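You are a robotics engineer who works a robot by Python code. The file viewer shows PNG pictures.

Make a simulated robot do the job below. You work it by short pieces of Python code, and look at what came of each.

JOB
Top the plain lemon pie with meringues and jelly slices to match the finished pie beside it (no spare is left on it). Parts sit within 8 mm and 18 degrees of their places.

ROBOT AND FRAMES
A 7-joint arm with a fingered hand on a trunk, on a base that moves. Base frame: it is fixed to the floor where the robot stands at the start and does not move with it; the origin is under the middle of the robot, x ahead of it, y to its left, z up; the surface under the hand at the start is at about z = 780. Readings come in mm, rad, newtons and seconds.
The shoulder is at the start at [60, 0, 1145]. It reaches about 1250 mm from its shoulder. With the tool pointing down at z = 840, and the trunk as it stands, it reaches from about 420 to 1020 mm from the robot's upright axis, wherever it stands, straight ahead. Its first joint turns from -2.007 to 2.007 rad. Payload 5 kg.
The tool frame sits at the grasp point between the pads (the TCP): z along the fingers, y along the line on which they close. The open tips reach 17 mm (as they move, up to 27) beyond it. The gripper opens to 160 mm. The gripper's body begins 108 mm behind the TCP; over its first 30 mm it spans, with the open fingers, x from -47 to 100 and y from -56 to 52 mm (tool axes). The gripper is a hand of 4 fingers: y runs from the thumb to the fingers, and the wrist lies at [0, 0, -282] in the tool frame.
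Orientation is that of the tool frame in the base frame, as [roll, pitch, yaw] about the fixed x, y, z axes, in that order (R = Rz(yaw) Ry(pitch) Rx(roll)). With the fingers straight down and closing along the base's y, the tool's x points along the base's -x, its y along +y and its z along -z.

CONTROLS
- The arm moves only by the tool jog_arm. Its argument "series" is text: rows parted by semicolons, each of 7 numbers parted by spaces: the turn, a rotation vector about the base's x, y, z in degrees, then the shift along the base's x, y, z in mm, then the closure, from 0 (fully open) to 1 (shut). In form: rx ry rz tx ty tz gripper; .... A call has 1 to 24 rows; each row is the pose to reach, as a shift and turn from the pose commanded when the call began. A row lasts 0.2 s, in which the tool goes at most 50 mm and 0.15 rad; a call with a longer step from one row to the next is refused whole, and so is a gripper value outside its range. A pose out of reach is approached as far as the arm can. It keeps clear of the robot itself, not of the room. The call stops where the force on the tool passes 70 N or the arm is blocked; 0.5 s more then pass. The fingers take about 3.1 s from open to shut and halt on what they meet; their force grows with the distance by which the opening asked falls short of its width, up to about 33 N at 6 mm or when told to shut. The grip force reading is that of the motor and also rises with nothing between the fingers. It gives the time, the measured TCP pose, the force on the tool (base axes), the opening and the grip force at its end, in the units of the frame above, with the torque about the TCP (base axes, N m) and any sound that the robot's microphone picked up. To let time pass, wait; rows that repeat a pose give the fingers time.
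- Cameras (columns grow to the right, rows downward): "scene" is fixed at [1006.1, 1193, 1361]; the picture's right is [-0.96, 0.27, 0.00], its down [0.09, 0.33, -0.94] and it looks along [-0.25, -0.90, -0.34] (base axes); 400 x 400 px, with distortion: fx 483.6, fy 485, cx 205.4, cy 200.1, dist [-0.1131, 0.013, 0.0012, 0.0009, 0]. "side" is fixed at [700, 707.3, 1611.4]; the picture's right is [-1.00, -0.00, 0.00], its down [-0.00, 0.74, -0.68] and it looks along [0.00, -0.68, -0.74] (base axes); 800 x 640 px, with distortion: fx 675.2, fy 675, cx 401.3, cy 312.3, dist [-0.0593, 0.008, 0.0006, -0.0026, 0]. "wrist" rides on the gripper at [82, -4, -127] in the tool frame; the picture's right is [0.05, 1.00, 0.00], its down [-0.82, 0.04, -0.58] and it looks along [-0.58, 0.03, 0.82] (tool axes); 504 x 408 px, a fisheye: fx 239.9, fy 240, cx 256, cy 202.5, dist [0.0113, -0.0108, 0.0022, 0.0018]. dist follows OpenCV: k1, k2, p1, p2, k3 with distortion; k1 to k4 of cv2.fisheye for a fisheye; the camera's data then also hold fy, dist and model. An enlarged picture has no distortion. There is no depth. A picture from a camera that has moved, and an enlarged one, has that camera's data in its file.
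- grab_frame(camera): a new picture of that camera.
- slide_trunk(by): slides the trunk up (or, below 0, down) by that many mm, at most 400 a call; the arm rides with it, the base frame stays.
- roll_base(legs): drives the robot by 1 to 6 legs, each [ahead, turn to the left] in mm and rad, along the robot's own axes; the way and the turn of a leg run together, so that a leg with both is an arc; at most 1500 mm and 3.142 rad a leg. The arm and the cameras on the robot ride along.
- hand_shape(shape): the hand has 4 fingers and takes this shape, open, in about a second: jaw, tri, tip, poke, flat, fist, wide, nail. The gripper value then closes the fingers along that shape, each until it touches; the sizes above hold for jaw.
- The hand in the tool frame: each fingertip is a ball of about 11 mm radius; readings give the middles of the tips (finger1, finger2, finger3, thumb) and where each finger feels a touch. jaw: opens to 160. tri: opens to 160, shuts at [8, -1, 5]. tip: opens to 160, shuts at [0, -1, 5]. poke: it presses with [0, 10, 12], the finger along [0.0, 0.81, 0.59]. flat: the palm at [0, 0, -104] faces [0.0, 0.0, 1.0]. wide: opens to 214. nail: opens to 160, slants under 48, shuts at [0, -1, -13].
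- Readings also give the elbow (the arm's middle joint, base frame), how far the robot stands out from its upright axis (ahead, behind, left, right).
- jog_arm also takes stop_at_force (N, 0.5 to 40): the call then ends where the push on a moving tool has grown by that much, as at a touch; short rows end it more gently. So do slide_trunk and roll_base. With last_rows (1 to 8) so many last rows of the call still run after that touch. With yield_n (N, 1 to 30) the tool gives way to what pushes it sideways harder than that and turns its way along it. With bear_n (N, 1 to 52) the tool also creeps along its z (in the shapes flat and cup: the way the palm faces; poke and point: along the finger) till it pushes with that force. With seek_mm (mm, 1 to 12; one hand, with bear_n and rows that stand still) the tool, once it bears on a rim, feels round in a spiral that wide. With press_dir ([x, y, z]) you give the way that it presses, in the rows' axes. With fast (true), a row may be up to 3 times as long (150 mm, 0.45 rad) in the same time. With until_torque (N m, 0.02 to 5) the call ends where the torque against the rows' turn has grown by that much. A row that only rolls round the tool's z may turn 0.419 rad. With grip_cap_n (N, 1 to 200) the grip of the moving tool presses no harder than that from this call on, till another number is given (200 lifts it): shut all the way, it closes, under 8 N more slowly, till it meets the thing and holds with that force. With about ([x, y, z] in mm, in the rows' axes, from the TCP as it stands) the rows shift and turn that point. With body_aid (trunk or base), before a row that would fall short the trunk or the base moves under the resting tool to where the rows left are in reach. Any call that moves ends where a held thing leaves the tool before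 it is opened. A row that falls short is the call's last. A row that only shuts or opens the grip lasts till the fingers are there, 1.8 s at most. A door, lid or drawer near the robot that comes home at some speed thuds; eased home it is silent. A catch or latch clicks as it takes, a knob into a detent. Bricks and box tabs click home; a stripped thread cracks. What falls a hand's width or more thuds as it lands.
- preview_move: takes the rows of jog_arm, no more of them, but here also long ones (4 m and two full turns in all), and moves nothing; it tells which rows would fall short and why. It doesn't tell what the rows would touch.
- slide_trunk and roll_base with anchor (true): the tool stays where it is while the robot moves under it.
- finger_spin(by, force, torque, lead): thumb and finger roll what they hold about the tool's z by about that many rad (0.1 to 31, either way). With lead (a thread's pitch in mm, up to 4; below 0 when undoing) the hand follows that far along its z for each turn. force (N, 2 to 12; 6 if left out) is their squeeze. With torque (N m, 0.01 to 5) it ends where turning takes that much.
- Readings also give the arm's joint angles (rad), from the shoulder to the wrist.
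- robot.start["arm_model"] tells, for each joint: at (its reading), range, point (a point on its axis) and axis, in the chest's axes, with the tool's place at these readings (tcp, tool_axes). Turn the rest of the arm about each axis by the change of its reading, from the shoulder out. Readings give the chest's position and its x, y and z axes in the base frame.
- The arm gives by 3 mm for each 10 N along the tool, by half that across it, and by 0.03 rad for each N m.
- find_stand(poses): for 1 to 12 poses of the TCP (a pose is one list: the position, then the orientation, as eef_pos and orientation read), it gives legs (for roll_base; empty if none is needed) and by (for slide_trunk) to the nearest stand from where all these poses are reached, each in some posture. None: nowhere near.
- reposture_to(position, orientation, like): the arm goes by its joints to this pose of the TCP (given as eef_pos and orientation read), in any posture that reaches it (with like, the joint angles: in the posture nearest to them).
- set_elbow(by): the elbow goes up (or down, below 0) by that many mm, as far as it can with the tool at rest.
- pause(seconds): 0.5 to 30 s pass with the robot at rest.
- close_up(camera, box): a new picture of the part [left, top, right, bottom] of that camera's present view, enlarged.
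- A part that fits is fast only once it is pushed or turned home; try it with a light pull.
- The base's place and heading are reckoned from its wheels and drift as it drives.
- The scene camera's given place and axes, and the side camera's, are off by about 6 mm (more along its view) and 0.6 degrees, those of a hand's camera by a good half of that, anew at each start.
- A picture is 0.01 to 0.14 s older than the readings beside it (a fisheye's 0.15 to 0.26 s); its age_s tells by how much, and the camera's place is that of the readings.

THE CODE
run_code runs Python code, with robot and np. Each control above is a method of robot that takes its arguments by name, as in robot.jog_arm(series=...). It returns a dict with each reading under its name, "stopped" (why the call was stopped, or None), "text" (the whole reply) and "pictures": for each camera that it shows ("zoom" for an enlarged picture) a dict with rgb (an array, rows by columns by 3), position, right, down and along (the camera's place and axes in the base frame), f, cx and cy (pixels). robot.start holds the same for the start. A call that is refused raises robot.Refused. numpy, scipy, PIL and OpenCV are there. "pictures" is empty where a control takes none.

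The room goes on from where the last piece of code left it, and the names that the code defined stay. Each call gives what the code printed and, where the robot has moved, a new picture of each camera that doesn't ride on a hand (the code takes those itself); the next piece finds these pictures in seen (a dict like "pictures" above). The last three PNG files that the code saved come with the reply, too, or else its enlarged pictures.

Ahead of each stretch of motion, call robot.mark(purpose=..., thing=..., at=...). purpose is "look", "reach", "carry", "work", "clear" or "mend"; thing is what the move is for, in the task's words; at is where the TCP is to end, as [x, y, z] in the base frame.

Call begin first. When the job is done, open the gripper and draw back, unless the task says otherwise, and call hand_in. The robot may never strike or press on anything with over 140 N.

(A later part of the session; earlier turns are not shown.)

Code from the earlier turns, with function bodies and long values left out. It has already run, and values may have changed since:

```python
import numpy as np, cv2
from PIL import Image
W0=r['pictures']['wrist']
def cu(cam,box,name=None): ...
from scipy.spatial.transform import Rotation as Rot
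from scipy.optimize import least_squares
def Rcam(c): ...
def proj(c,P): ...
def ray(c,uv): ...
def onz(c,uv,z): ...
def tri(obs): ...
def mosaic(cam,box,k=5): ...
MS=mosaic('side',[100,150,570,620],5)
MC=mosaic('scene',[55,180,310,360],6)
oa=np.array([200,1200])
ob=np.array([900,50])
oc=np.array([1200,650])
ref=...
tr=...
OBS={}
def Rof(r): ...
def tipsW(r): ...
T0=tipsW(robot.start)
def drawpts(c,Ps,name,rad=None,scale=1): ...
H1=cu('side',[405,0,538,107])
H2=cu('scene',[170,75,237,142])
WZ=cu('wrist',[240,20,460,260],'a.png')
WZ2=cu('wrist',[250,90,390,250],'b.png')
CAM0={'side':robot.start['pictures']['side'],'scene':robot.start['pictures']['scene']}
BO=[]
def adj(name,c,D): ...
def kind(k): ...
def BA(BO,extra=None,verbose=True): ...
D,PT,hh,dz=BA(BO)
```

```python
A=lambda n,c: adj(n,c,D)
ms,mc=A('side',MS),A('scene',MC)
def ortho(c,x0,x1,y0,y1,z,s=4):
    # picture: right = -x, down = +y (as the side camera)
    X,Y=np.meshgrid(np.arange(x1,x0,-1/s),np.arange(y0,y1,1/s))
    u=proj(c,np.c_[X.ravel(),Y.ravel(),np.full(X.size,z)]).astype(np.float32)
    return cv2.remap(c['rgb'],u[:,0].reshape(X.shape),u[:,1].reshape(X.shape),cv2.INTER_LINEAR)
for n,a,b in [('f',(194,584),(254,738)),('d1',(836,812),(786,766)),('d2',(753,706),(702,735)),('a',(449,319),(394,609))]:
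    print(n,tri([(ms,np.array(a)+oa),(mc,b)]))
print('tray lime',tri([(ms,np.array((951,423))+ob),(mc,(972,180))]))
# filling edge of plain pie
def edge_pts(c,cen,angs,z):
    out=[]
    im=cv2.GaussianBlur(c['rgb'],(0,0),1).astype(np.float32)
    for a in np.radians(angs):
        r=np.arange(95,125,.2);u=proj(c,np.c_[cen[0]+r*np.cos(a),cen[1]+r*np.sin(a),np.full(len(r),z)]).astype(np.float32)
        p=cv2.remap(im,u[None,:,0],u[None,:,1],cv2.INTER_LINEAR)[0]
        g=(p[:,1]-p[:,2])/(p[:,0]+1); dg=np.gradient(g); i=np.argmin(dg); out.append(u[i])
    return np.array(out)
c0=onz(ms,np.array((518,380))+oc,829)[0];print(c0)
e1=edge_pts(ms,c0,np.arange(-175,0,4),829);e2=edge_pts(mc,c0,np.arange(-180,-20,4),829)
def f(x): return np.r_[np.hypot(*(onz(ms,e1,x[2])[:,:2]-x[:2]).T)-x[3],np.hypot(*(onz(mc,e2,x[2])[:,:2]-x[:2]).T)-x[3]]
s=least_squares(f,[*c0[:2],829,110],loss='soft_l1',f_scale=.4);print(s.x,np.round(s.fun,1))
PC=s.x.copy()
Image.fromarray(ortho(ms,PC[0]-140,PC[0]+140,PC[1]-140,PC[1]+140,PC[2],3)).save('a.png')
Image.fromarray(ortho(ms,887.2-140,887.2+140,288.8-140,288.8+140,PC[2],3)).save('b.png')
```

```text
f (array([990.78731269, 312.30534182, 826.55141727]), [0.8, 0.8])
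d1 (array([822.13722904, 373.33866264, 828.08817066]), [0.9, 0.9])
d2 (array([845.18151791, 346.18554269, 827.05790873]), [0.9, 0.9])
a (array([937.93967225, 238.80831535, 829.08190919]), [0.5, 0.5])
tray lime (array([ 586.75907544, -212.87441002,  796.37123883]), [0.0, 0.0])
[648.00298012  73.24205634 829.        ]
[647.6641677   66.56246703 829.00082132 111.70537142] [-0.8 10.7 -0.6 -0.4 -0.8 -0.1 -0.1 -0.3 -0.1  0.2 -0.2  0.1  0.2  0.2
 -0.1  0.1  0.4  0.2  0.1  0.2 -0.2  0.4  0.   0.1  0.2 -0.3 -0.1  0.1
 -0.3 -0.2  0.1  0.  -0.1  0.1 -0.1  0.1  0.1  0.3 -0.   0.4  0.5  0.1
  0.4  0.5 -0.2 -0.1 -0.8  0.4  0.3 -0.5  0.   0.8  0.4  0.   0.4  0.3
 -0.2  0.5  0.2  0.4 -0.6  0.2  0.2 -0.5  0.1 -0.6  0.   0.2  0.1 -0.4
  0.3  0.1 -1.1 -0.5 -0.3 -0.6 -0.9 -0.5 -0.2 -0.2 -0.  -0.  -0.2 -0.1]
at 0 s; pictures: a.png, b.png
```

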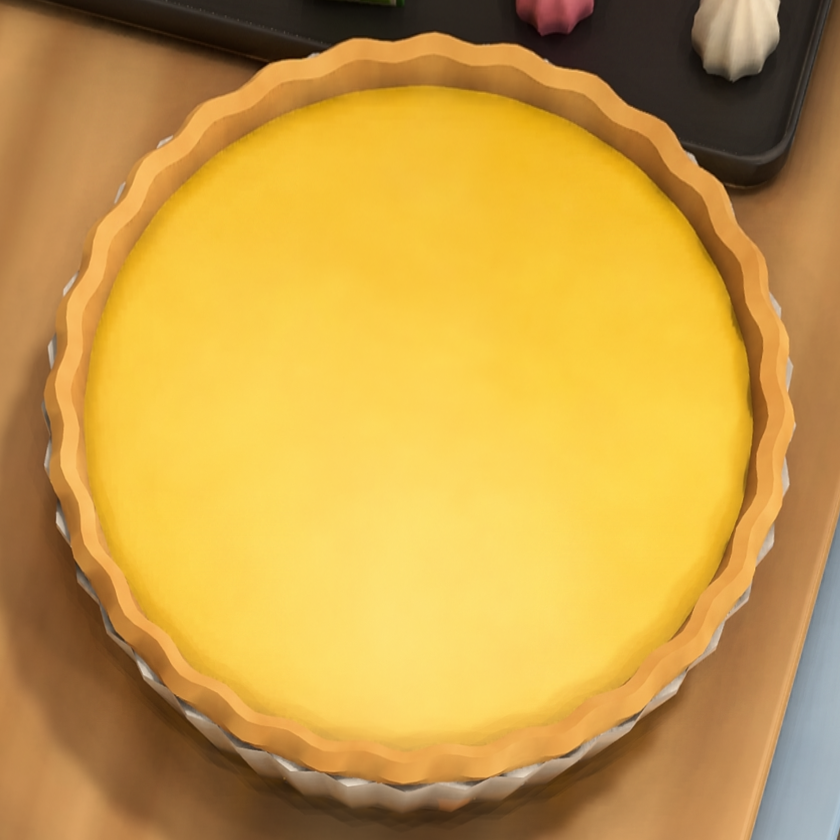

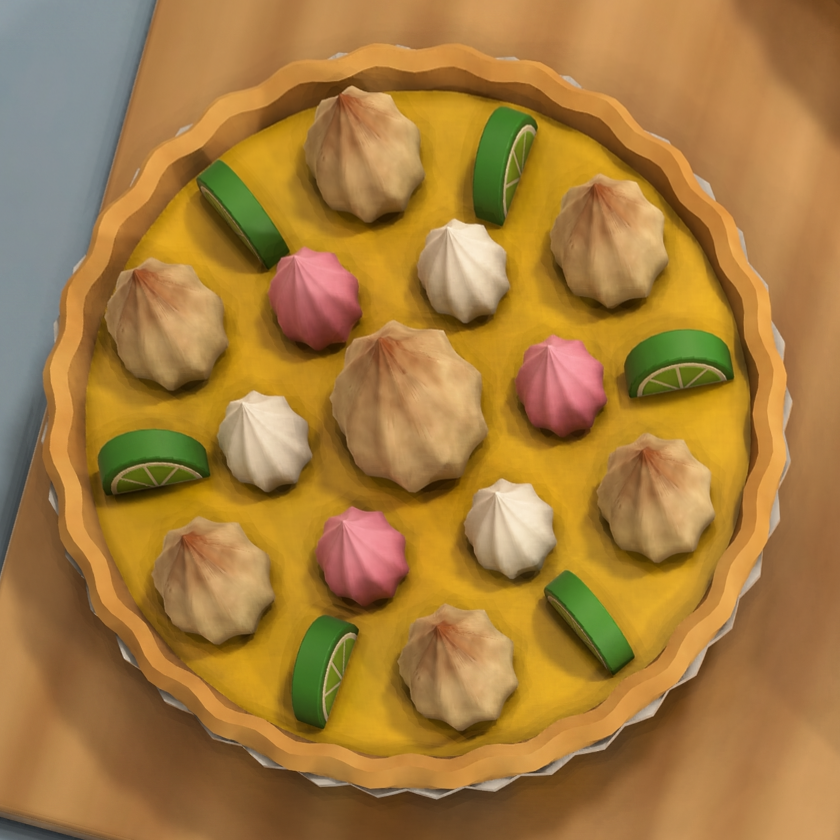

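```python
robot.mark(purpose='reach',thing='large meringue',at=[709,-292,816])
r=robot.hand_shape(shape='tip');print(r['text'])
LAST=r
w=robot.grab_frame(camera='wrist')['pictures']['wrist']
Image.fromarray(cv2.resize(w['rgb'],None,fx=2,fy=2,interpolation=cv2.INTER_CUBIC)).save('a.png')
cu('scene',[165,60,255,150],'b.png');cu('side',[380,0,580,160],'c.png')
```

```text
time: 0.9
eef_pos: [587.9, -391.5, 1061.6]
orientation: [-3.141, 0.001, 3.14]
ft_force: [0.3, 0.5, 0.2]
ft_torque: [0.03, -0.02, 0.03]
width: 160.1
grasp_force: 0.1
shape: tip
fingertips: [[30.9, 118.1, -9.7], [0.0, 90.0, 7.1], [-31.1, 118.0, -8.6], [0.2, -92.7, 3.7]]
joint angles: [0.916, 0.475, 0.365, 1.737, -0.201, 0.967, -2.044]
elbow: [234.4, -198.5, 1568.8]
trunk travel left (down, up): [-500.0, 490.0]
robot x, y, heading: [-0.9, 1.8, -0.003]
stands out: [654.0, 310.0, 350.0, 500.0]
chest position: [0.4, 1.3, 1144.2]
chest axes: [[1.0, 0.0, -0.0001], [0.0, 1.0, 0.0001], [0.0001, -0.0001, 1.0]]
at 1 s; pictures: scene, side, a.png, b.png, c.png
```

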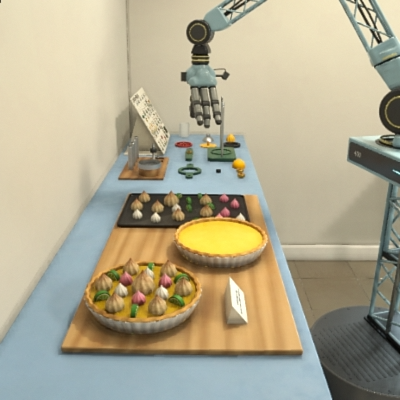

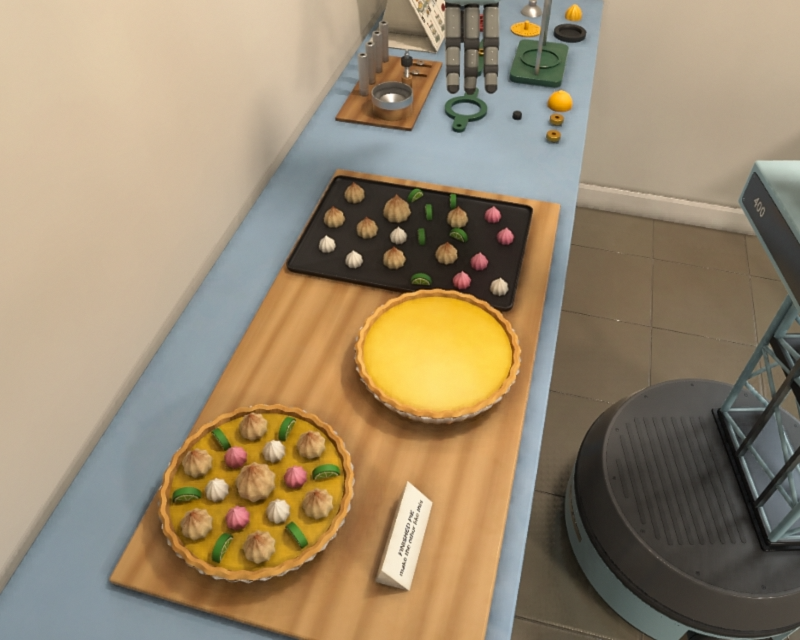

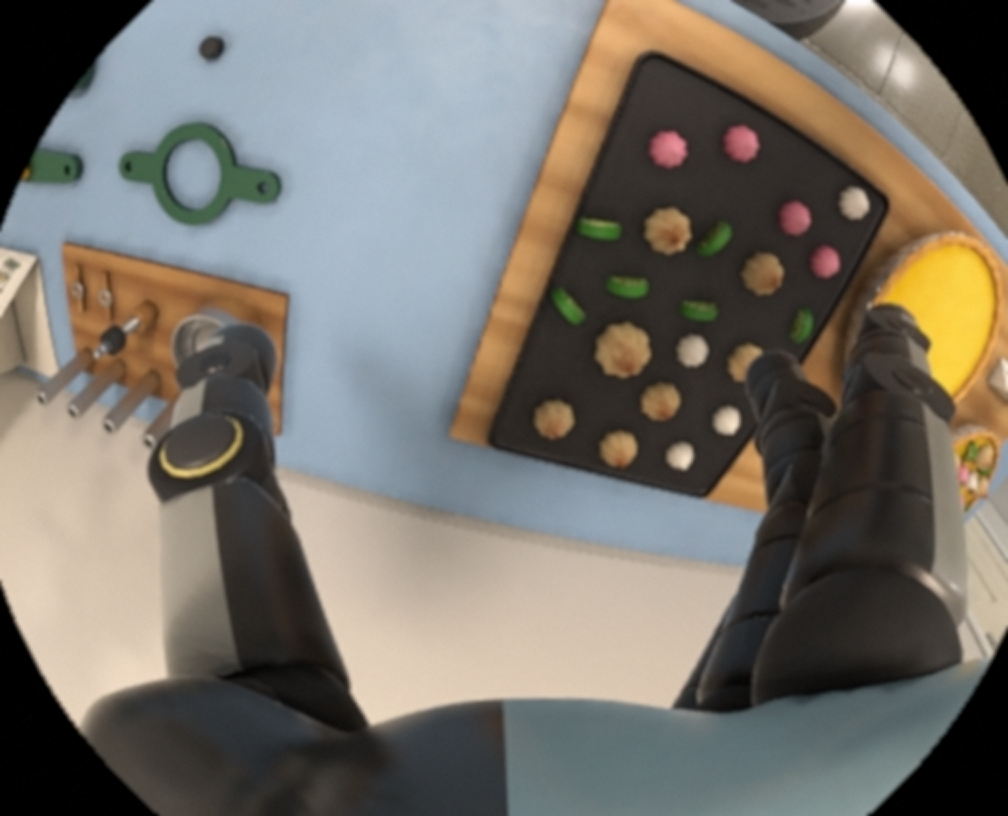

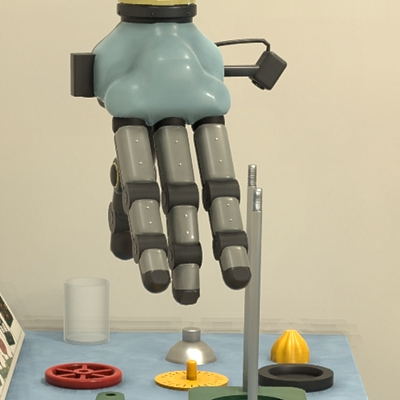

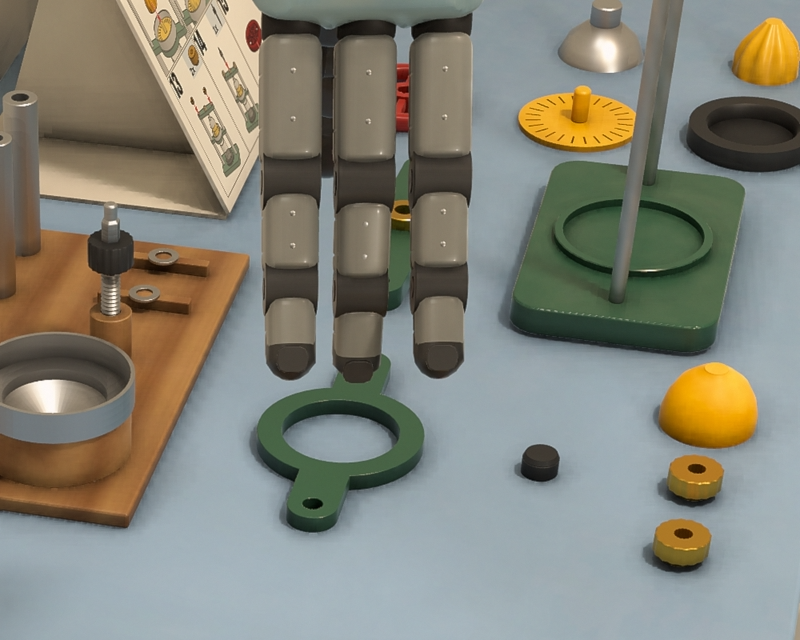

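```python
ZT,ZP=797.7,828.0
def lime_pts(x,y,a,z,R=18,T=11):
    t=np.linspace(0,np.pi,25);u=np.array([np.cos(a),np.sin(a),0]);v=np.array([-np.sin(a),np.cos(a),0])
    p=np.array([x,y,z])+R*np.cos(t)[:,None]*u+R*np.sin(t)[:,None]*np.array([0,0,1])
    return np.r_[p+v*T/2,p-v*T/2]
def greenmask(rgb):
    h=cv2.cvtColor(np.ascontiguousarray(rgb),cv2.COLOR_RGB2HSV)
    return ((h[...,0]>36)&(h[...,0]<85)&(h[...,1]>90)&(h[...,2]>28)).astype(np.uint8)
DIRS=np.array([[np.cos(a),np.sin(a)] for a in np.radians(np.arange(0,360,10))])
def blob(c,P,mask,rad=20):
    u=proj(c,P)[0];k=c['f']/abs((np.array(P)-c['position'])@Rcam(c)[2])
    m=cv2.morphologyEx(mask,cv2.MORPH_CLOSE,np.ones((max(3,int(k*1.8)),)*2,np.uint8))
    n,lab,st,ce=cv2.connectedComponentsWithStats(m)
    d=np.linalg.norm(ce-u,axis=1);d[0]=1e9;d[st[:,4]<40*k*k]=1e9;i=d.argmin()
    if d[i]>rad*k: return None,k
    yy,xx=np.nonzero(lab==i);return (np.c_[xx,yy]@DIRS.T).max(0)+.3,k
def fit_lime(cams,x,y,a,z,R=18,T=11,free=False):
    ob_=[(c,)+blob(c,[x,y,z+8],greenmask(c['rgb'])) for c in cams];ob_=[o for o in ob_ if o[1] is not None]
    def f(p):
        pts=lime_pts(p[0],p[1],p[2],z,*(p[3:] if free else (R,T)))
        return np.concatenate([((proj(c,pts)@DIRS.T).max(0)-s)/k for c,s,k in ob_])
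    s=min((least_squares(f,[x,y,a+da]+([R,T] if free else []),loss='soft_l1',f_scale=.4) for da in(0,.5,-.5)),key=lambda s:s.cost)
    p=s.x.copy();p[2]=np.degrees(p[2]);return p,np.abs(s.fun).mean()
G0={'G1':((706,188),135),'G2':((772,270),85),'G3':((894,217),85),'G4':((736,393),85),'G5':((921,385),-35),'G6':((733,608),0)}
wz2=A('wrist',WZ2)
LIM={}
for k,(uv,a) in G0.items():
    p=onz(ms,np.array(uv)+ob,ZT+8)[0]
    if k=='G1':a=45
    print(k,*[np.round(q,1) for q in fit_lime([ms],p[0],p[1],np.radians(a),ZT,free=True)],'| wrist',*([np.round(q,1) for q in fit_lime([wz2],p[0],p[1],np.radians(a),ZT)] if k!='G6' else []))
    q,e=fit_lime([ms]+([wz2] if k!='G6' else []),p[0],p[1],np.radians(a),ZT);LIM[k]=q;print('   ',q.round(1),e)
RC=np.mean([PT[k][:2] for k in PT if k[0]=='r'],0);print(RC)
for i in range(6):
    a=np.radians(10.5+60*i);q,e=fit_lime([ms],RC[0]+89*np.cos(a),RC[1]+89*np.sin(a),a,ZP,free=True)
    d=q[:2]-RC;print(i,q.round(1),round(e,2),'r',np.hypot(*d).round(1),np.degrees(np.arctan2(d[1],d[0])).round(1))
Image.fromarray(ortho(ms,420,1050,-650,220,ZT,1.3)).save('a.png')
print('wall foot',onz(A('side',CAM0['side']),[(0,606),(290,152),(150,370)],780))
```

```text
G1 [ 672.9 -342.1   45.1   17.8    9.8] 0.1 | wrist [ 674.6 -341.    44.5] 0.5
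    [ 673.7 -341.3   45.2] 0.6618778596246312
G2 [ 648.9 -293.2   92.1   17.7    9.9] 0.1 | wrist [ 650.8 -291.5   90.2] 0.3
    [ 649.9 -292.    90.9] 0.7396009425691353
G3 [ 601.4 -325.4   87.9   17.5    9.8] 0.2 | wrist [ 602.9 -322.7   87.3] 0.5
    [ 602.2 -323.4   86.5] 0.8501215345202753
G4 [ 664.4 -222.7   93.4   17.6    9.8] 0.1 | wrist [ 666.8 -221.    90.9] 0.4
    [ 665.5 -221.6   92.3] 0.8981494735237818
G5 [ 597.1 -225.2  -36.3   18.     8.7] 0.1 | wrist [ 599.3 -222.1  -35.3] 0.7
    [ 598.2 -223.5  -38.3] 0.9643237925538508
G6 [ 668.  -109.8  -10.2   17.9    7.7] 0.1 | wrist
    [ 668.2 -109.8  -14.4] 0.7650544321979464
[887.63100379 289.07521278]
0 [975.7 304.6   7.   17.3   7.7] 0.21 r 89.4 10.0
1 [918.5 373.   71.2  17.3   8.8] 0.09 r 89.4 69.8
2 [830.6 356.4 130.1  17.1   8.3] 0.15 r 88.2 130.2
3 [800.8 272.7 190.8  17.1   9.1] 0.14 r 88.3 -169.3
4 [858.4 205.2 250.7  17.1   8.8] 0.11 r 88.8 -109.2
5 [945.6 221.4 309.8  17.    8.3] 0.11 r 89.1 -49.4
wall foot [[1193.59611174  428.68320589  780.        ]
 [ 939.9031696  -526.8686068   780.        ]
 [1095.399126     64.35638243  780.        ]]
at 1 s; pictures: a.png
```

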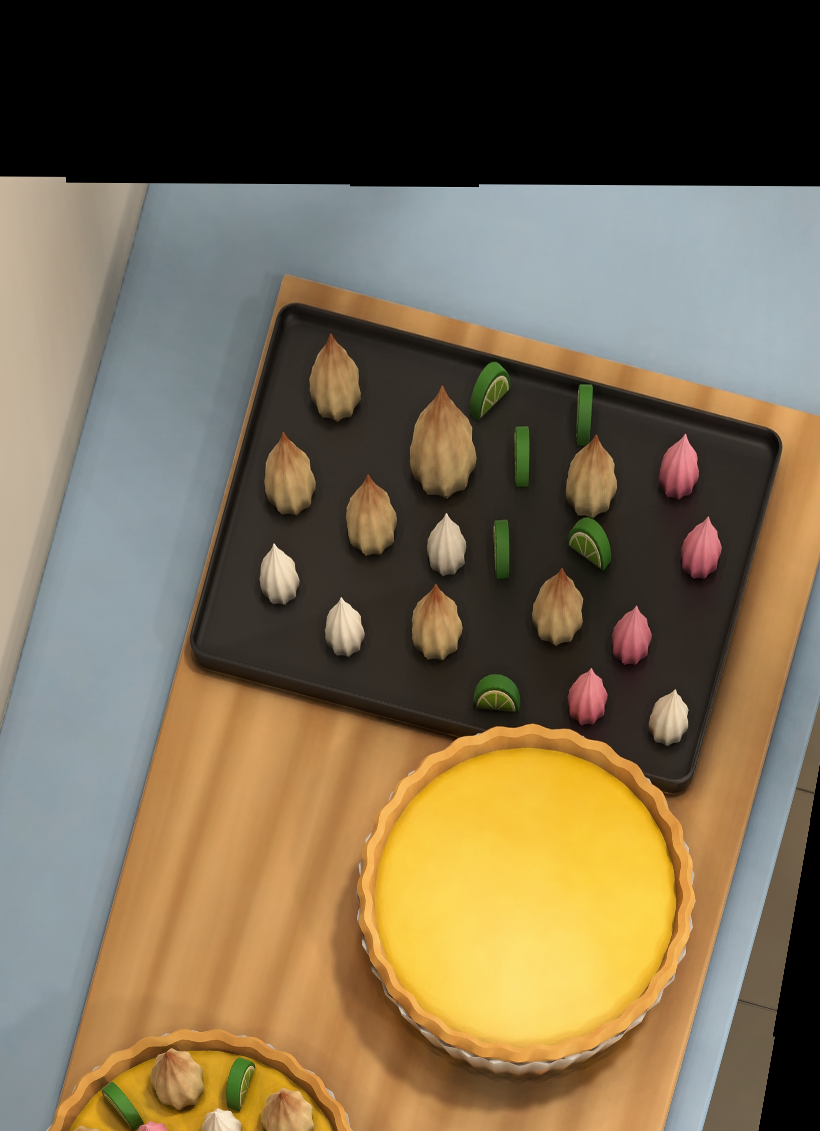

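```python
PROF=np.array([[0,.85],[.1,.96],[.2,1],[.3,.97],[.4,.88],[.5,.74],[.6,.57],[.7,.38],[.8,.22],[.9,.1],[1,0.0]])
SZ={0:(26,47.8),1:(20,36.5),2:(15.5,29.2)}
def mer_pts(x,y,z,kd,n=36):
    R,H=SZ[kd];a=np.linspace(0,2*np.pi,n,endpoint=False)
    return np.concatenate([np.c_[x+R*r*np.cos(a),y+R*r*np.sin(a),np.full(n,z+H*h)] for h,r in PROF])
def overlay(c,sets,name,box=None,scale=1,hull=False):
    im=np.ascontiguousarray(c['rgb'].copy());o=np.zeros(2)
    if box: im=np.ascontiguousarray(im[box[1]:box[3],box[0]:box[2]]);o=np.array(box[:2])
    im=cv2.resize(im,None,fx=scale,fy=scale,interpolation=cv2.INTER_CUBIC)
    for S in sets:
        u=(proj(c,S)-o+.5)*scale-.5
        if hull: cv2.polylines(im,[(cv2.convexHull(u.astype(np.float32))*16).astype(np.int32)],True,(0,255,255),1,cv2.LINE_AA,4)
        else:
            for p in u: cv2.circle(im,(int(p[0]*16),int(p[1]*16)),10,(0,60,255),-1,cv2.LINE_AA,4)
    Image.fromarray(im).save(name)
overlay(mc,[mer_pts(*PT[k][:2],ZT,kind(k)) for k in('M1','M2','M3','L','W1','W2','M4')],'a.png',[460,50,820,270],4)
def circ(c,r,z,n=180): a=np.linspace(0,2*np.pi,n);return np.c_[c[0]+r*np.cos(a),c[1]+r*np.sin(a),np.full(n,z)]
overlay(mc,[circ(PC,111.5,828),circ(PC,118,837)],'b.png',[700,200,1330,550],2)
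overlay(ms,[circ(PC,111.5,828),circ(PC,118,837)],'c.png',[1250,670,2200,1420],1.3)
```

```text
at 1 s; pictures: a.png, b.png, c.png
```

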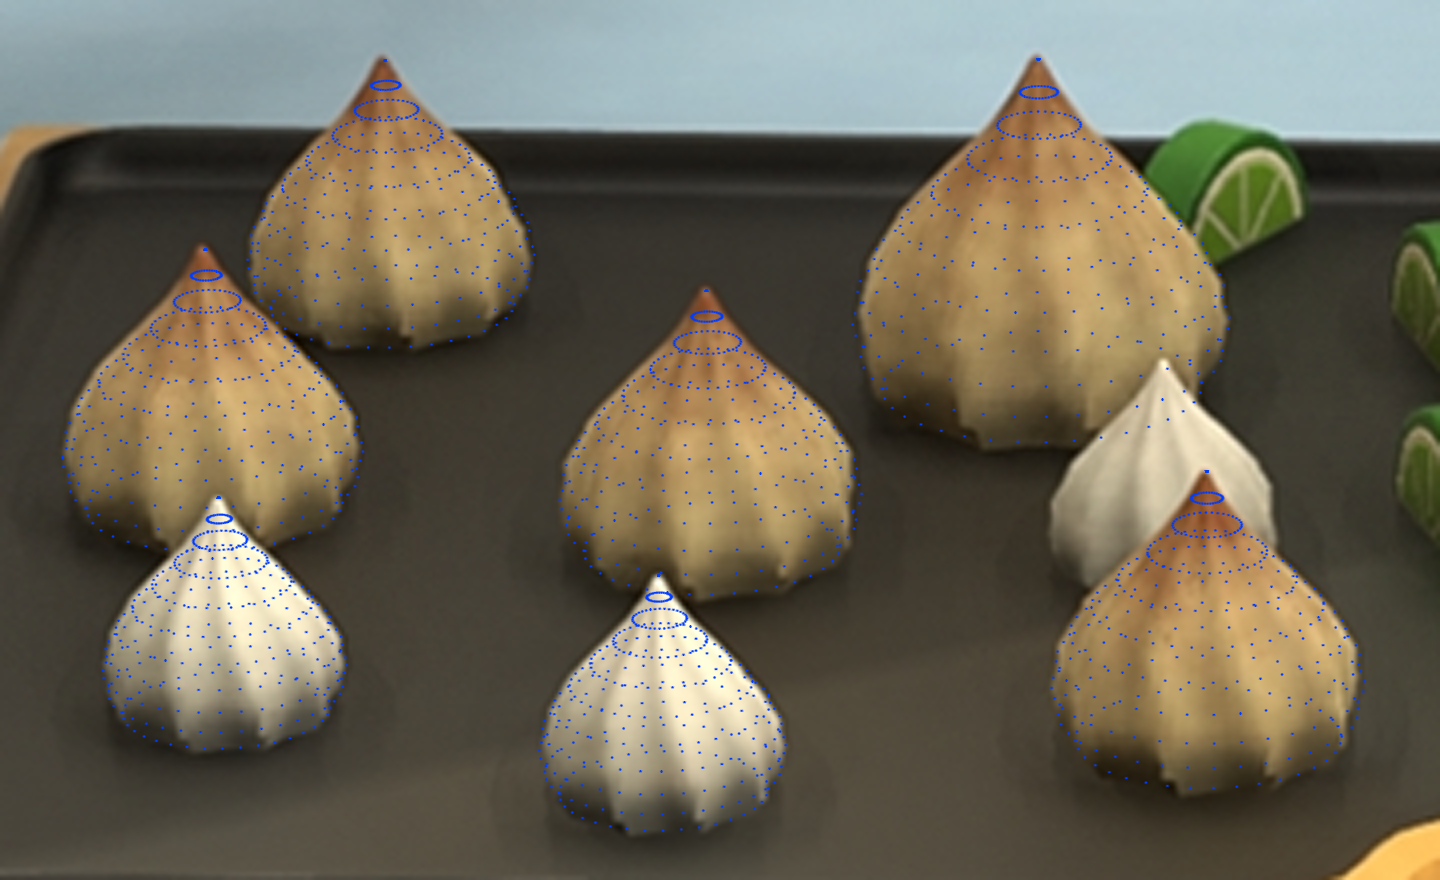

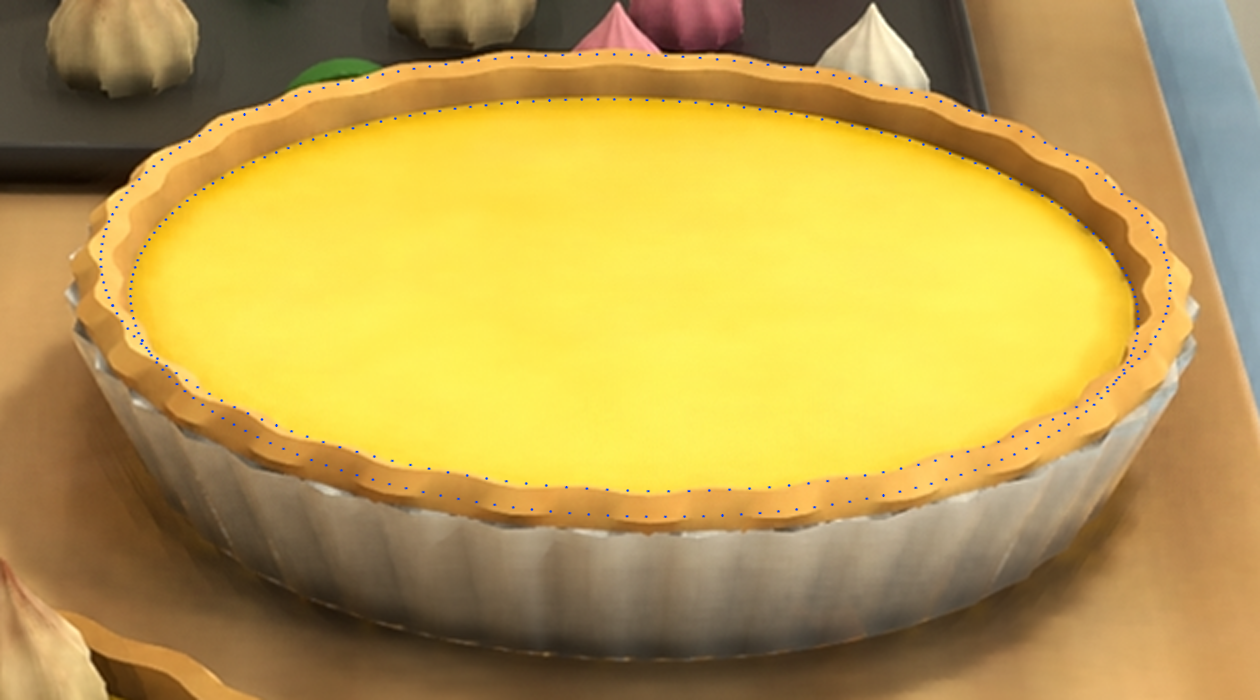

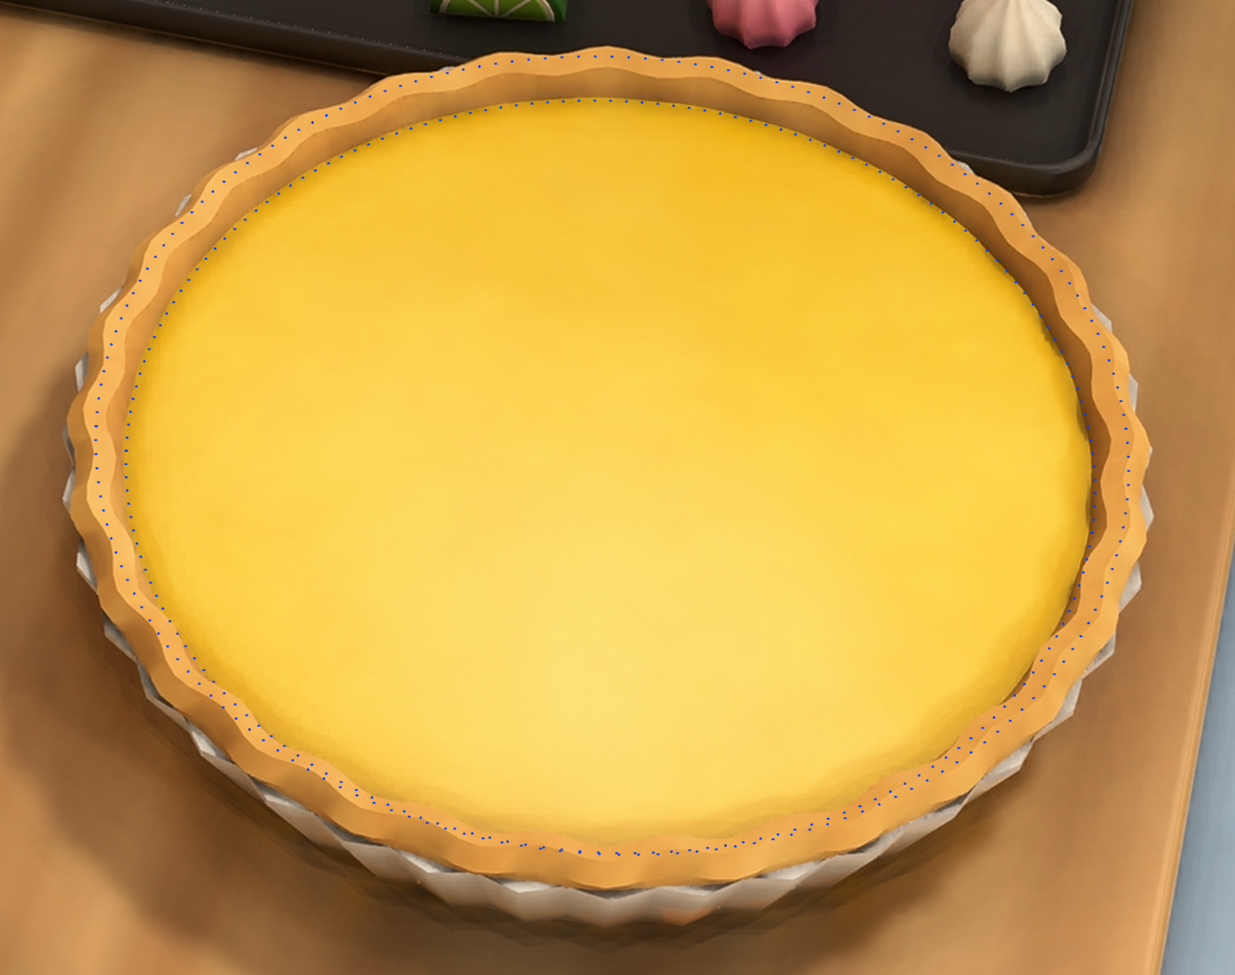

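```python
from scipy.spatial import cKDTree
PC=np.array([647.7,66.2])
def dense_mer(kd):
    R,H=SZ[kd];h=np.linspace(0,1,25);r=np.interp(h,PROF[:,0],PROF[:,1]);r=np.maximum(r,np.where(h>.5,.74*(1-h)/.5,0))
    a=np.linspace(0,2*np.pi,60,endpoint=False)
    return np.concatenate([np.c_[R*ri*np.cos(a),R*ri*np.sin(a),np.full(60,H*hi)] for hi,ri in zip(h,r)])
TM={k:cKDTree(dense_mer(k)) for k in range(3)}
def dist_obj(o,S):
    # o=(type,x,y,z,angle deg); S centres
    q=S-np.array(o[1:4])
    if o[0]=='G':
        a=np.radians(o[4]);u=q[:,0]*np.cos(a)+q[:,1]*np.sin(a);v=-q[:,0]*np.sin(a)+q[:,1]*np.cos(a)
        return np.hypot(np.maximum(np.hypot(u,np.maximum(q[:,2],0))-17.8,0),np.maximum(abs(v)-5,0))
    return TM[o[0]].query(q)[0]
TRAYC=onz(ms,np.array([(308,80),(1303,235),(1188,765),(52,552)])+ob,ZT+7)[:,:2];print(TRAYC)
def dist_static(S):
    r=np.hypot(*(S[:,:2]-PC).T)
    d1=np.hypot(np.maximum(np.maximum(112.5-r,r-125),0),np.maximum(S[:,2]-838,0))
    d1=np.where((r<125)&(S[:,2]<828),0,d1)
    d=np.full(len(S),1e9)
    for i in range(4):
        a,b=TRAYC[i],TRAYC[(i+1)%4];t=np.clip((S[:,:2]-a)@(b-a)/((b-a)@(b-a)),0,1)
        dd=np.linalg.norm(S[:,:2]-a-t[:,None]*(b-a),axis=1)
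        d=np.minimum(d,np.hypot(np.maximum(dd-6,0),np.maximum(S[:,2]-(ZT+8),0)))
    wall=(940+(S[:,1]+527)*0.2655-S[:,0])*0.9665
    return np.minimum(np.minimum(d,d1),wall)
def Rth(th): return Rot.from_euler('z',th-90,degrees=True).as_matrix()@np.diag([-1.,1,-1])
def hand_spheres(w):
    S=[];
    for y,z,s in((w/2+10,7,1),(-w/2-12.5,4,-1)):
        for t in(0,10,20,30,45): S.append([0,y+s*t*np.sin(.45),z-t*np.cos(.45),11+min(t,30)/15])
    for x in(31,-31):
        for t in(0,12,24,36): S.append([x,118-t*.25,-9-t,11+t/18])
    return np.array(S)
def clearance(p,th,w,objs,detail=False):
    H=hand_spheres(w);S=np.array(p)+H[:,:3]@Rth(th).T
    out={'static':(dist_static(S)-H[:,3])}
    for k,o in objs.items():
        if np.hypot(o[1]-p[0],o[2]-p[1])<190: out[k]=dist_obj(o,S)-H[:,3]
    if detail: return sorted([(round(float(v.min()),1),k,int(v.argmin())) for k,v in out.items()])[:4]
    return min(v.min() for v in out.values())
OBJ={k:(kind(k),*PT[k][:2],ZT,0) for k in PT if k[0]!='r'}
for k,q in LIM.items(): OBJ[k]=('G',q[0],q[1],ZT,q[2])
for th in range(-180,180,10):
    print(th,clearance([*PT['L'][:2],ZT+19.5],th,64,{k:o for k,o in OBJ.items() if k!='L'},True))
```

```text
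[[ 831.75649017 -411.22683215]
 [ 446.69344089 -310.1213967 ]
 [ 522.04077687  -35.86575173]
 [ 903.60682884 -138.26461449]]
-180 [(-7.6, 'M6', 14), (-2.8, 'G2', 1), (1.2, 'G3', 10), (16.5, 'static', 10)]
-170 [(-4.7, 'M6', 14), (-1.6, 'G2', 1), (5.8, 'G3', 10), (9.5, 'static', 10)]
-160 [(2.3, 'G2', 1), (8.2, 'M3', 5), (8.7, 'G3', 14), (9.6, 'static', 10)]
-150 [(1.1, 'G3', 14), (3.4, 'M3', 5), (5.5, 'G1', 0), (8.0, 'G2', 0)]
-140 [(-1.5, 'G1', 0), (1.2, 'M3', 5), (6.4, 'G3', 14), (9.5, 'static', 14)]
-130 [(-6.5, 'G1', 0), (1.9, 'M3', 5), (9.7, 'static', 14), (19.4, 'G3', 14)]
-120 [(-5.6, 'G1', 0), (5.4, 'M3', 5), (14.6, 'static', 14), (15.6, 'W3', 5)]
-110 [(-2.9, 'G1', 0), (9.2, 'W3', 5), (11.0, 'M3', 5), (20.8, 'static', 14)]
-100 [(3.3, 'G1', 0), (4.5, 'W3', 5), (17.9, 'M3', 5), (21.1, 'static', 10)]
-90 [(2.2, 'W3', 5), (10.2, 'G1', 0), (15.0, 'static', 10), (25.3, 'M3', 5)]
-80 [(3.2, 'W3', 5), (9.9, 'static', 10), (17.3, 'G1', 0), (21.9, 'G4', 6)]
-70 [(7.0, 'W3', 5), (9.5, 'static', 10), (15.8, 'G4', 6), (23.9, 'M1', 10)]
-60 [(10.9, 'M1', 10), (12.3, 'G4', 6), (12.8, 'W3', 5), (14.6, 'static', 14)]
-50 [(3.3, 'M1', 10), (9.7, 'static', 14), (12.7, 'G4', 6), (19.8, 'W3', 5)]
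-40 [(5.6, 'M1', 10), (9.5, 'static', 14), (14.3, 'G2', 5), (16.2, 'G4', 5)]
-30 [(7.6, 'G2', 5), (10.3, 'M1', 14), (15.8, 'static', 14), (21.9, 'G4', 5)]
-20 [(2.4, 'G2', 5), (3.2, 'M1', 14), (8.5, 'M2', 10), (19.4, 'static', 10)]
-10 [(-7.6, 'M2', 10), (-1.3, 'G2', 6), (6.0, 'M1', 14), (19.5, 'static', 14)]
0 [(-7.4, 'M2', 10), (-3.0, 'G2', 6), (16.7, 'M1', 14), (18.2, 'static', 14)]
10 [(-1.4, 'G2', 6), (7.6, 'M2', 14), (15.0, 'M3', 1), (19.5, 'static', 14)]
20 [(-8.4, 'M2', 14), (2.0, 'G2', 5), (8.7, 'M3', 1), (13.7, 'G1', 5)]
30 [(-6.5, 'M2', 14), (3.9, 'M3', 1), (6.1, 'G1', 5), (7.2, 'G2', 5)]
40 [(-1.3, 'G1', 5), (1.6, 'M3', 1), (9.6, 'M2', 14), (13.9, 'G2', 5)]
50 [(-6.6, 'G1', 5), (2.3, 'M3', 1), (14.4, 'W2', 10), (15.9, 'W1', 14)]
60 [(-5.7, 'G1', 5), (5.8, 'M3', 1), (7.8, 'M4', 10), (16.0, 'W3', 0)]
70 [(-6.8, 'M4', 10), (-2.6, 'G1', 5), (10.0, 'W3', 0), (11.4, 'M3', 1)]
80 [(-2.0, 'M4', 10), (4.0, 'G1', 5), (5.2, 'W3', 1), (14.8, 'W2', 14)]
90 [(3.0, 'W3', 1), (6.9, 'M4', 14), (11.3, 'G1', 5), (23.5, 'static', 6)]
100 [(-7.2, 'M4', 14), (3.9, 'W3', 1), (13.3, 'M5', 10), (18.6, 'G1', 5)]
110 [(-1.2, 'M4', 14), (4.7, 'M5', 10), (7.8, 'W3', 1), (16.3, 'G4', 1)]
120 [(10.1, 'M5', 10), (12.9, 'G4', 1), (13.3, 'W3', 0), (15.1, 'M4', 14)]
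130 [(1.3, 'G5', 10), (12.6, 'M5', 14), (13.1, 'G4', 1), (19.9, 'W3', 0)]
140 [(3.6, 'G5', 10), (4.6, 'M5', 14), (7.8, 'M6', 10), (14.5, 'G2', 0)]
150 [(-7.0, 'M6', 10), (8.3, 'G2', 1), (10.7, 'M5', 14), (15.7, 'G5', 14)]
160 [(-5.4, 'M6', 10), (1.1, 'G5', 14), (2.5, 'G2', 1), (22.8, 'M1', 7)]
170 [(-1.4, 'G2', 1), (4.3, 'G5', 14), (6.9, 'M6', 14), (9.4, 'G3', 10)]
at 1 s; pictures: none, as the robot has not moved
```

```python
import time
A0=10.3
def pol(r,a): return PC+r*np.array([np.cos(np.radians(a)),np.sin(np.radians(a))])
TG={'c':('L',PC.copy(),0)}
for i in range(6):
    TG[f's{i}']=('W' if i%2==0 else 'P',pol(50.2,A0+60*i),A0+60*i)
    TG[f'm{i}']=('M',pol(86.2,A0+30+60*i),A0+30+60*i)
    TG[f'g{i}']=('G',pol(89,A0+60*i),A0+60*i)
DIA={'L':52,'M':40,'W':31,'P':31,'G':10}
THS=np.arange(-150,151,5)
def tgobj(t): 
    ty,p,a=TG[t];return ('G' if ty=='G' else kind(ty),p[0],p[1],ZP,a)
def table(p,ths,w,objs):
    H=hand_spheres(w);out={k:[] for k in list(objs)+['static']}
    S=np.concatenate([np.array(p)+H[:,:3]@Rth(th).T for th in ths]);rr=np.tile(H[:,3],len(ths))
    out['static']=(dist_static(S)-rr).reshape(len(ths),-1).min(1)
    for k,o in objs.items(): out[k]=(dist_obj(o,S)-rr).reshape(len(ths),-1).min(1)
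    return out
def wrap(a): return (a+180)%360-180
def make_plan(th0,placed0,remaining0,beam=400):
    PK={};PL={}
    for k in remaining0:
        o=OBJ[k];ths=THS if k[0]!='G' else np.array([t for t in(wrap(o[4]+90),wrap(o[4]-90)) if abs(t)<150])
        PK[k]=(ths,table([o[1],o[2],ZT+19.5],ths,DIA[k[0]]+12,{j:OBJ[j] for j in remaining0 if j!=k}))
    for t,(ty,p,a) in TG.items():
        ths=THS if ty!='G' else np.array([x for x in(wrap(a+90),wrap(a-90)) if abs(x)<165])
        pp=p if ty!='G' else pol(94,a)
        PL[t]=(ths,table([*pp,ZP+19.5],ths,DIA[ty]+6,{j:tgobj(j) for j in TG if j!=t}))
    pen=lambda c,good:np.maximum(good-c,0)**2*.6+np.maximum(2-c,0)*40
    rot=lambda d:np.abs(d)*.03+np.maximum(np.abs(d)-70,0)*.25
    st=[(0,th0,frozenset(placed0),frozenset(remaining0),[])]
    for step in range(19-len(placed0)):
        new={}
        for c0,th,pl,rem,hist in st:
            left=[t for t in TG if t not in pl];ph=min('csmg'.index(t[0]) for t in left)
            for t in left:
                if 'csmg'.index(t[0])!=ph: continue
                t2,tb=PL[t];c2=np.min([tb['static']]+[tb[j] for j in pl],0)
                for k in rem:
                    if k[0]!=TG[t][0]: continue
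                    t1,ta=PK[k];c1=np.min([ta['static']]+[ta[j] for j in rem if j!=k],0)
                    M=(pen(c1,9)+rot(t1-th))[:,None]+rot(t1[:,None]-t2[None])+pen(c2,8)[None]+np.linalg.norm(np.array(OBJ[k][1:3])-TG[t][1])*.01
                    i1=M.argmin(0);mm=M.min(0)
                    for j in {int(np.argmin(np.where(m,mm,1e9))) for m in(t2<-60,(t2>=-60)&(t2<0),(t2>=0)&(t2<60),t2>=60) if m.any()}:
                        key=(pl|{t},rem-{k},int(t2[j]//30));c=c0+mm[j]
                        if key not in new or new[key][0]>c: new[key]=(c,t2[j],key[0],key[1],hist+[(k,t,round(float(t1[i1[j]]),1),round(float(t2[j]),1),round(float(c1[i1[j]]),1),round(float(c2[j]),1))])
        st=sorted(new.values(),key=lambda s:s[0])[:beam]
    return st[0]
t=time.time();best=make_plan(90,[],list(OBJ),300);print(time.time()-t,best[0])
for h in best[4]:print(h)
```

```text
12.663901805877686 1023.5647937708393
('L', 'c', 120.0, 120.0, 10.1, 7.5)
('P3', 's3', 120.0, 120.0, 9.5, 10.5)
('W1', 's2', 50.0, 30.0, 19.1, 7.6)
('W2', 's4', 20.0, 5.0, 9.5, 7.5)
('P4', 's1', 5.0, -30.0, 9.1, 7.6)
('W3', 's0', -60.0, -90.0, 9.9, 7.6)
('P2', 's5', -130.0, -140.0, 9.7, 3.6)
('M6', 'm2', -140.0, -110.0, 9.5, 8.4)
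('M2', 'm5', -110.0, -110.0, 10.7, 8.1)
('M5', 'm3', -80.0, -50.0, 10.9, 8.4)
('M1', 'm0', -50.0, -50.0, 9.8, 8.1)
('M4', 'm4', -30.0, 10.0, 12.1, 8.4)
('M3', 'm1', 10.0, 10.0, 10.3, 8.1)
('G4', 'g1', 2.3, -19.7, 17.7, 0.5)
('G3', 'g2', -3.5, 40.3, 6.7, 0.5)
('G5', 'g3', 51.7, 100.3, 6.1, 0.5)
('G1', 'g0', 135.2, 100.3, 1.2, 0.4)
('G2', 'g4', 0.9, -19.7, 46.3, 0.4)
('G6', 'g5', -104.4, -139.7, -2.5, 0.5)
at 1 s; pictures: none, as the robot has not moved
```

```python
CMD={'p':np.array(robot.start['eef_pos'],float),'th':90.0,'w':160.0}
def g_of(w): return float(np.clip(1-w/160,0,1))
def rows_of(P):
    # P: rows of x,y,z,theta,width (absolute)
    return '; '.join(f"0 0 {q[3]-CMD['th']:.3f} {q[0]-CMD['p'][0]:.2f} {q[1]-CMD['p'][1]:.2f} {q[2]-CMD['p'][2]:.2f} {g_of(q[4]):.4f}" for q in P)
def th_of(r): y=Rof(r)[:,1];return float(np.degrees(np.arctan2(y[1],y[0])))
def brief(r):
    z=Rof(r)[:,2]
    print('t',r['time'],'pos',r['eef_pos'],'th %.1f tilt (%.2f %.2f)'%(th_of(r),np.degrees(z[0]),np.degrees(z[1])),'w',r['width'],'gf',r['grasp_force'],'F',r['ft_force'],'tips',r['fingertips'][1],r['fingertips'][3],'stop',r['stopped'])
    for l in r['text'].split('\n'):
        if l.split(':')[0] not in('time','eef_pos','orientation','ft_force','ft_torque','width','grasp_force','shape','fingertips','joint angles','elbow','trunk travel left (down, up)','robot x, y, heading','stands out','chest position','chest axes'): print('   >',l)
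def run(P,**kw):
    global LAST
    P=np.array(P,float);r=robot.jog_arm(series=rows_of(P),**kw);LAST=r
    if r['stopped']: CMD.update(p=np.array(r['eef_pos'],float),th=th_of(r),w=P[-1][4])
    else: CMD.update(p=P[-1][:3].copy(),th=P[-1][3],w=P[-1][4])
    brief(r);return r
def ss(t): t=np.clip(t,0,1);return t*t*(3-2*t)
def cur(): return np.r_[CMD['p'],CMD['th'],CMD['w']]
a=cur();b=np.r_[PT['L'][:2],878,120,64];n=10
P=[]
for t in np.arange(1,n+1)/n:
    q=a+(b-a)*ss(t);q[:2]=a[:2]+(b-a)[:2]*ss(t/.9);q[4]=a[4]+(b-a)[4]*min(1,t/.9);P.append(q)
print(robot.preview_move(series=rows_of(P))['text'])
robot.mark(purpose='reach',thing='large meringue',at=[709,-292,817])
r=run(P);print(r['text'])
def wpic(name='a.png',s=2):
    w=robot.grab_frame(camera='wrist')['pictures']['wrist']
    if name: Image.fromarray(cv2.resize(w['rgb'],None,fx=s,fy=s,interpolation=cv2.INTER_CUBIC)).save(name)
    return w
W1=wpic();R1=r
def zoom_at(cam,P,half,name=None):
    u=proj(A(cam,CAM0[cam]),P)[0];H,W=CAM0[cam]['rgb'].shape[:2];hx=half*W/H
    x=np.clip(u[0],hx,W-hx);y=np.clip(u[1],half,H-half)
    return cu(cam,[int(x-hx),int(y-half),int(x+hx),int(y+half)],name)
S1=zoom_at('side',CMD['p']+[0,0,10],70,'b.png');C1=zoom_at('scene',CMD['p']+[0,0,10],40,'c.png')
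```

```text
every row is in reach
fingertips at the last pose, as now bent (base frame): [[625.0, -205.0, 887.0], [664.0, -214.0, 871.0], [676.0, -175.0, 887.0], [756.0, -373.0, 874.0]]
t 3.4 pos [709.6, -291.4, 878.1] th 119.8 tilt (-0.05 -0.14) w 67.9 gf 0.0 F [1.1, -0.1, -0.7] tips [0.0, 43.7, 5.9] [-0.1, -47.2, 4.6] stop None
   > joints allow a turn about the tool's z of: [6.283, -1.222]
time: 3.4
eef_pos: [709.6, -291.4, 878.1]
orientation: [-3.14, -0.002, -2.621]
ft_force: [1.1, -0.1, -0.7]
ft_torque: [-0.03, 0.01, 0.02]
width: 67.9
grasp_force: 0.0
shape: tip
fingertips: [[29.7, 124.2, -16.0], [0.0, 43.7, 5.9], [-29.9, 124.8, -14.5], [-0.1, -47.2, 4.6]]
joint angles: [0.705, 0.803, 0.407, 1.658, -0.422, 0.771, -2.194]
elbow: [364.4, -236.5, 1462.6]
joints allow a turn about the tool's z of: [6.283, -1.222]
trunk travel left (down, up): [-500.0, 490.0]
robot x, y, heading: [-0.9, 1.8, -0.003]
stands out: [769.0, 310.0, 350.0, 379.0]
chest position: [0.5, 1.2, 1144.2]
chest axes: [[1.0, 0.0, -0.0002], [0.0, 1.0, 0.0002], [0.0002, -0.0002, 1.0]]
at 3 s; pictures: scene, side, a.png, b.png, c.png
```

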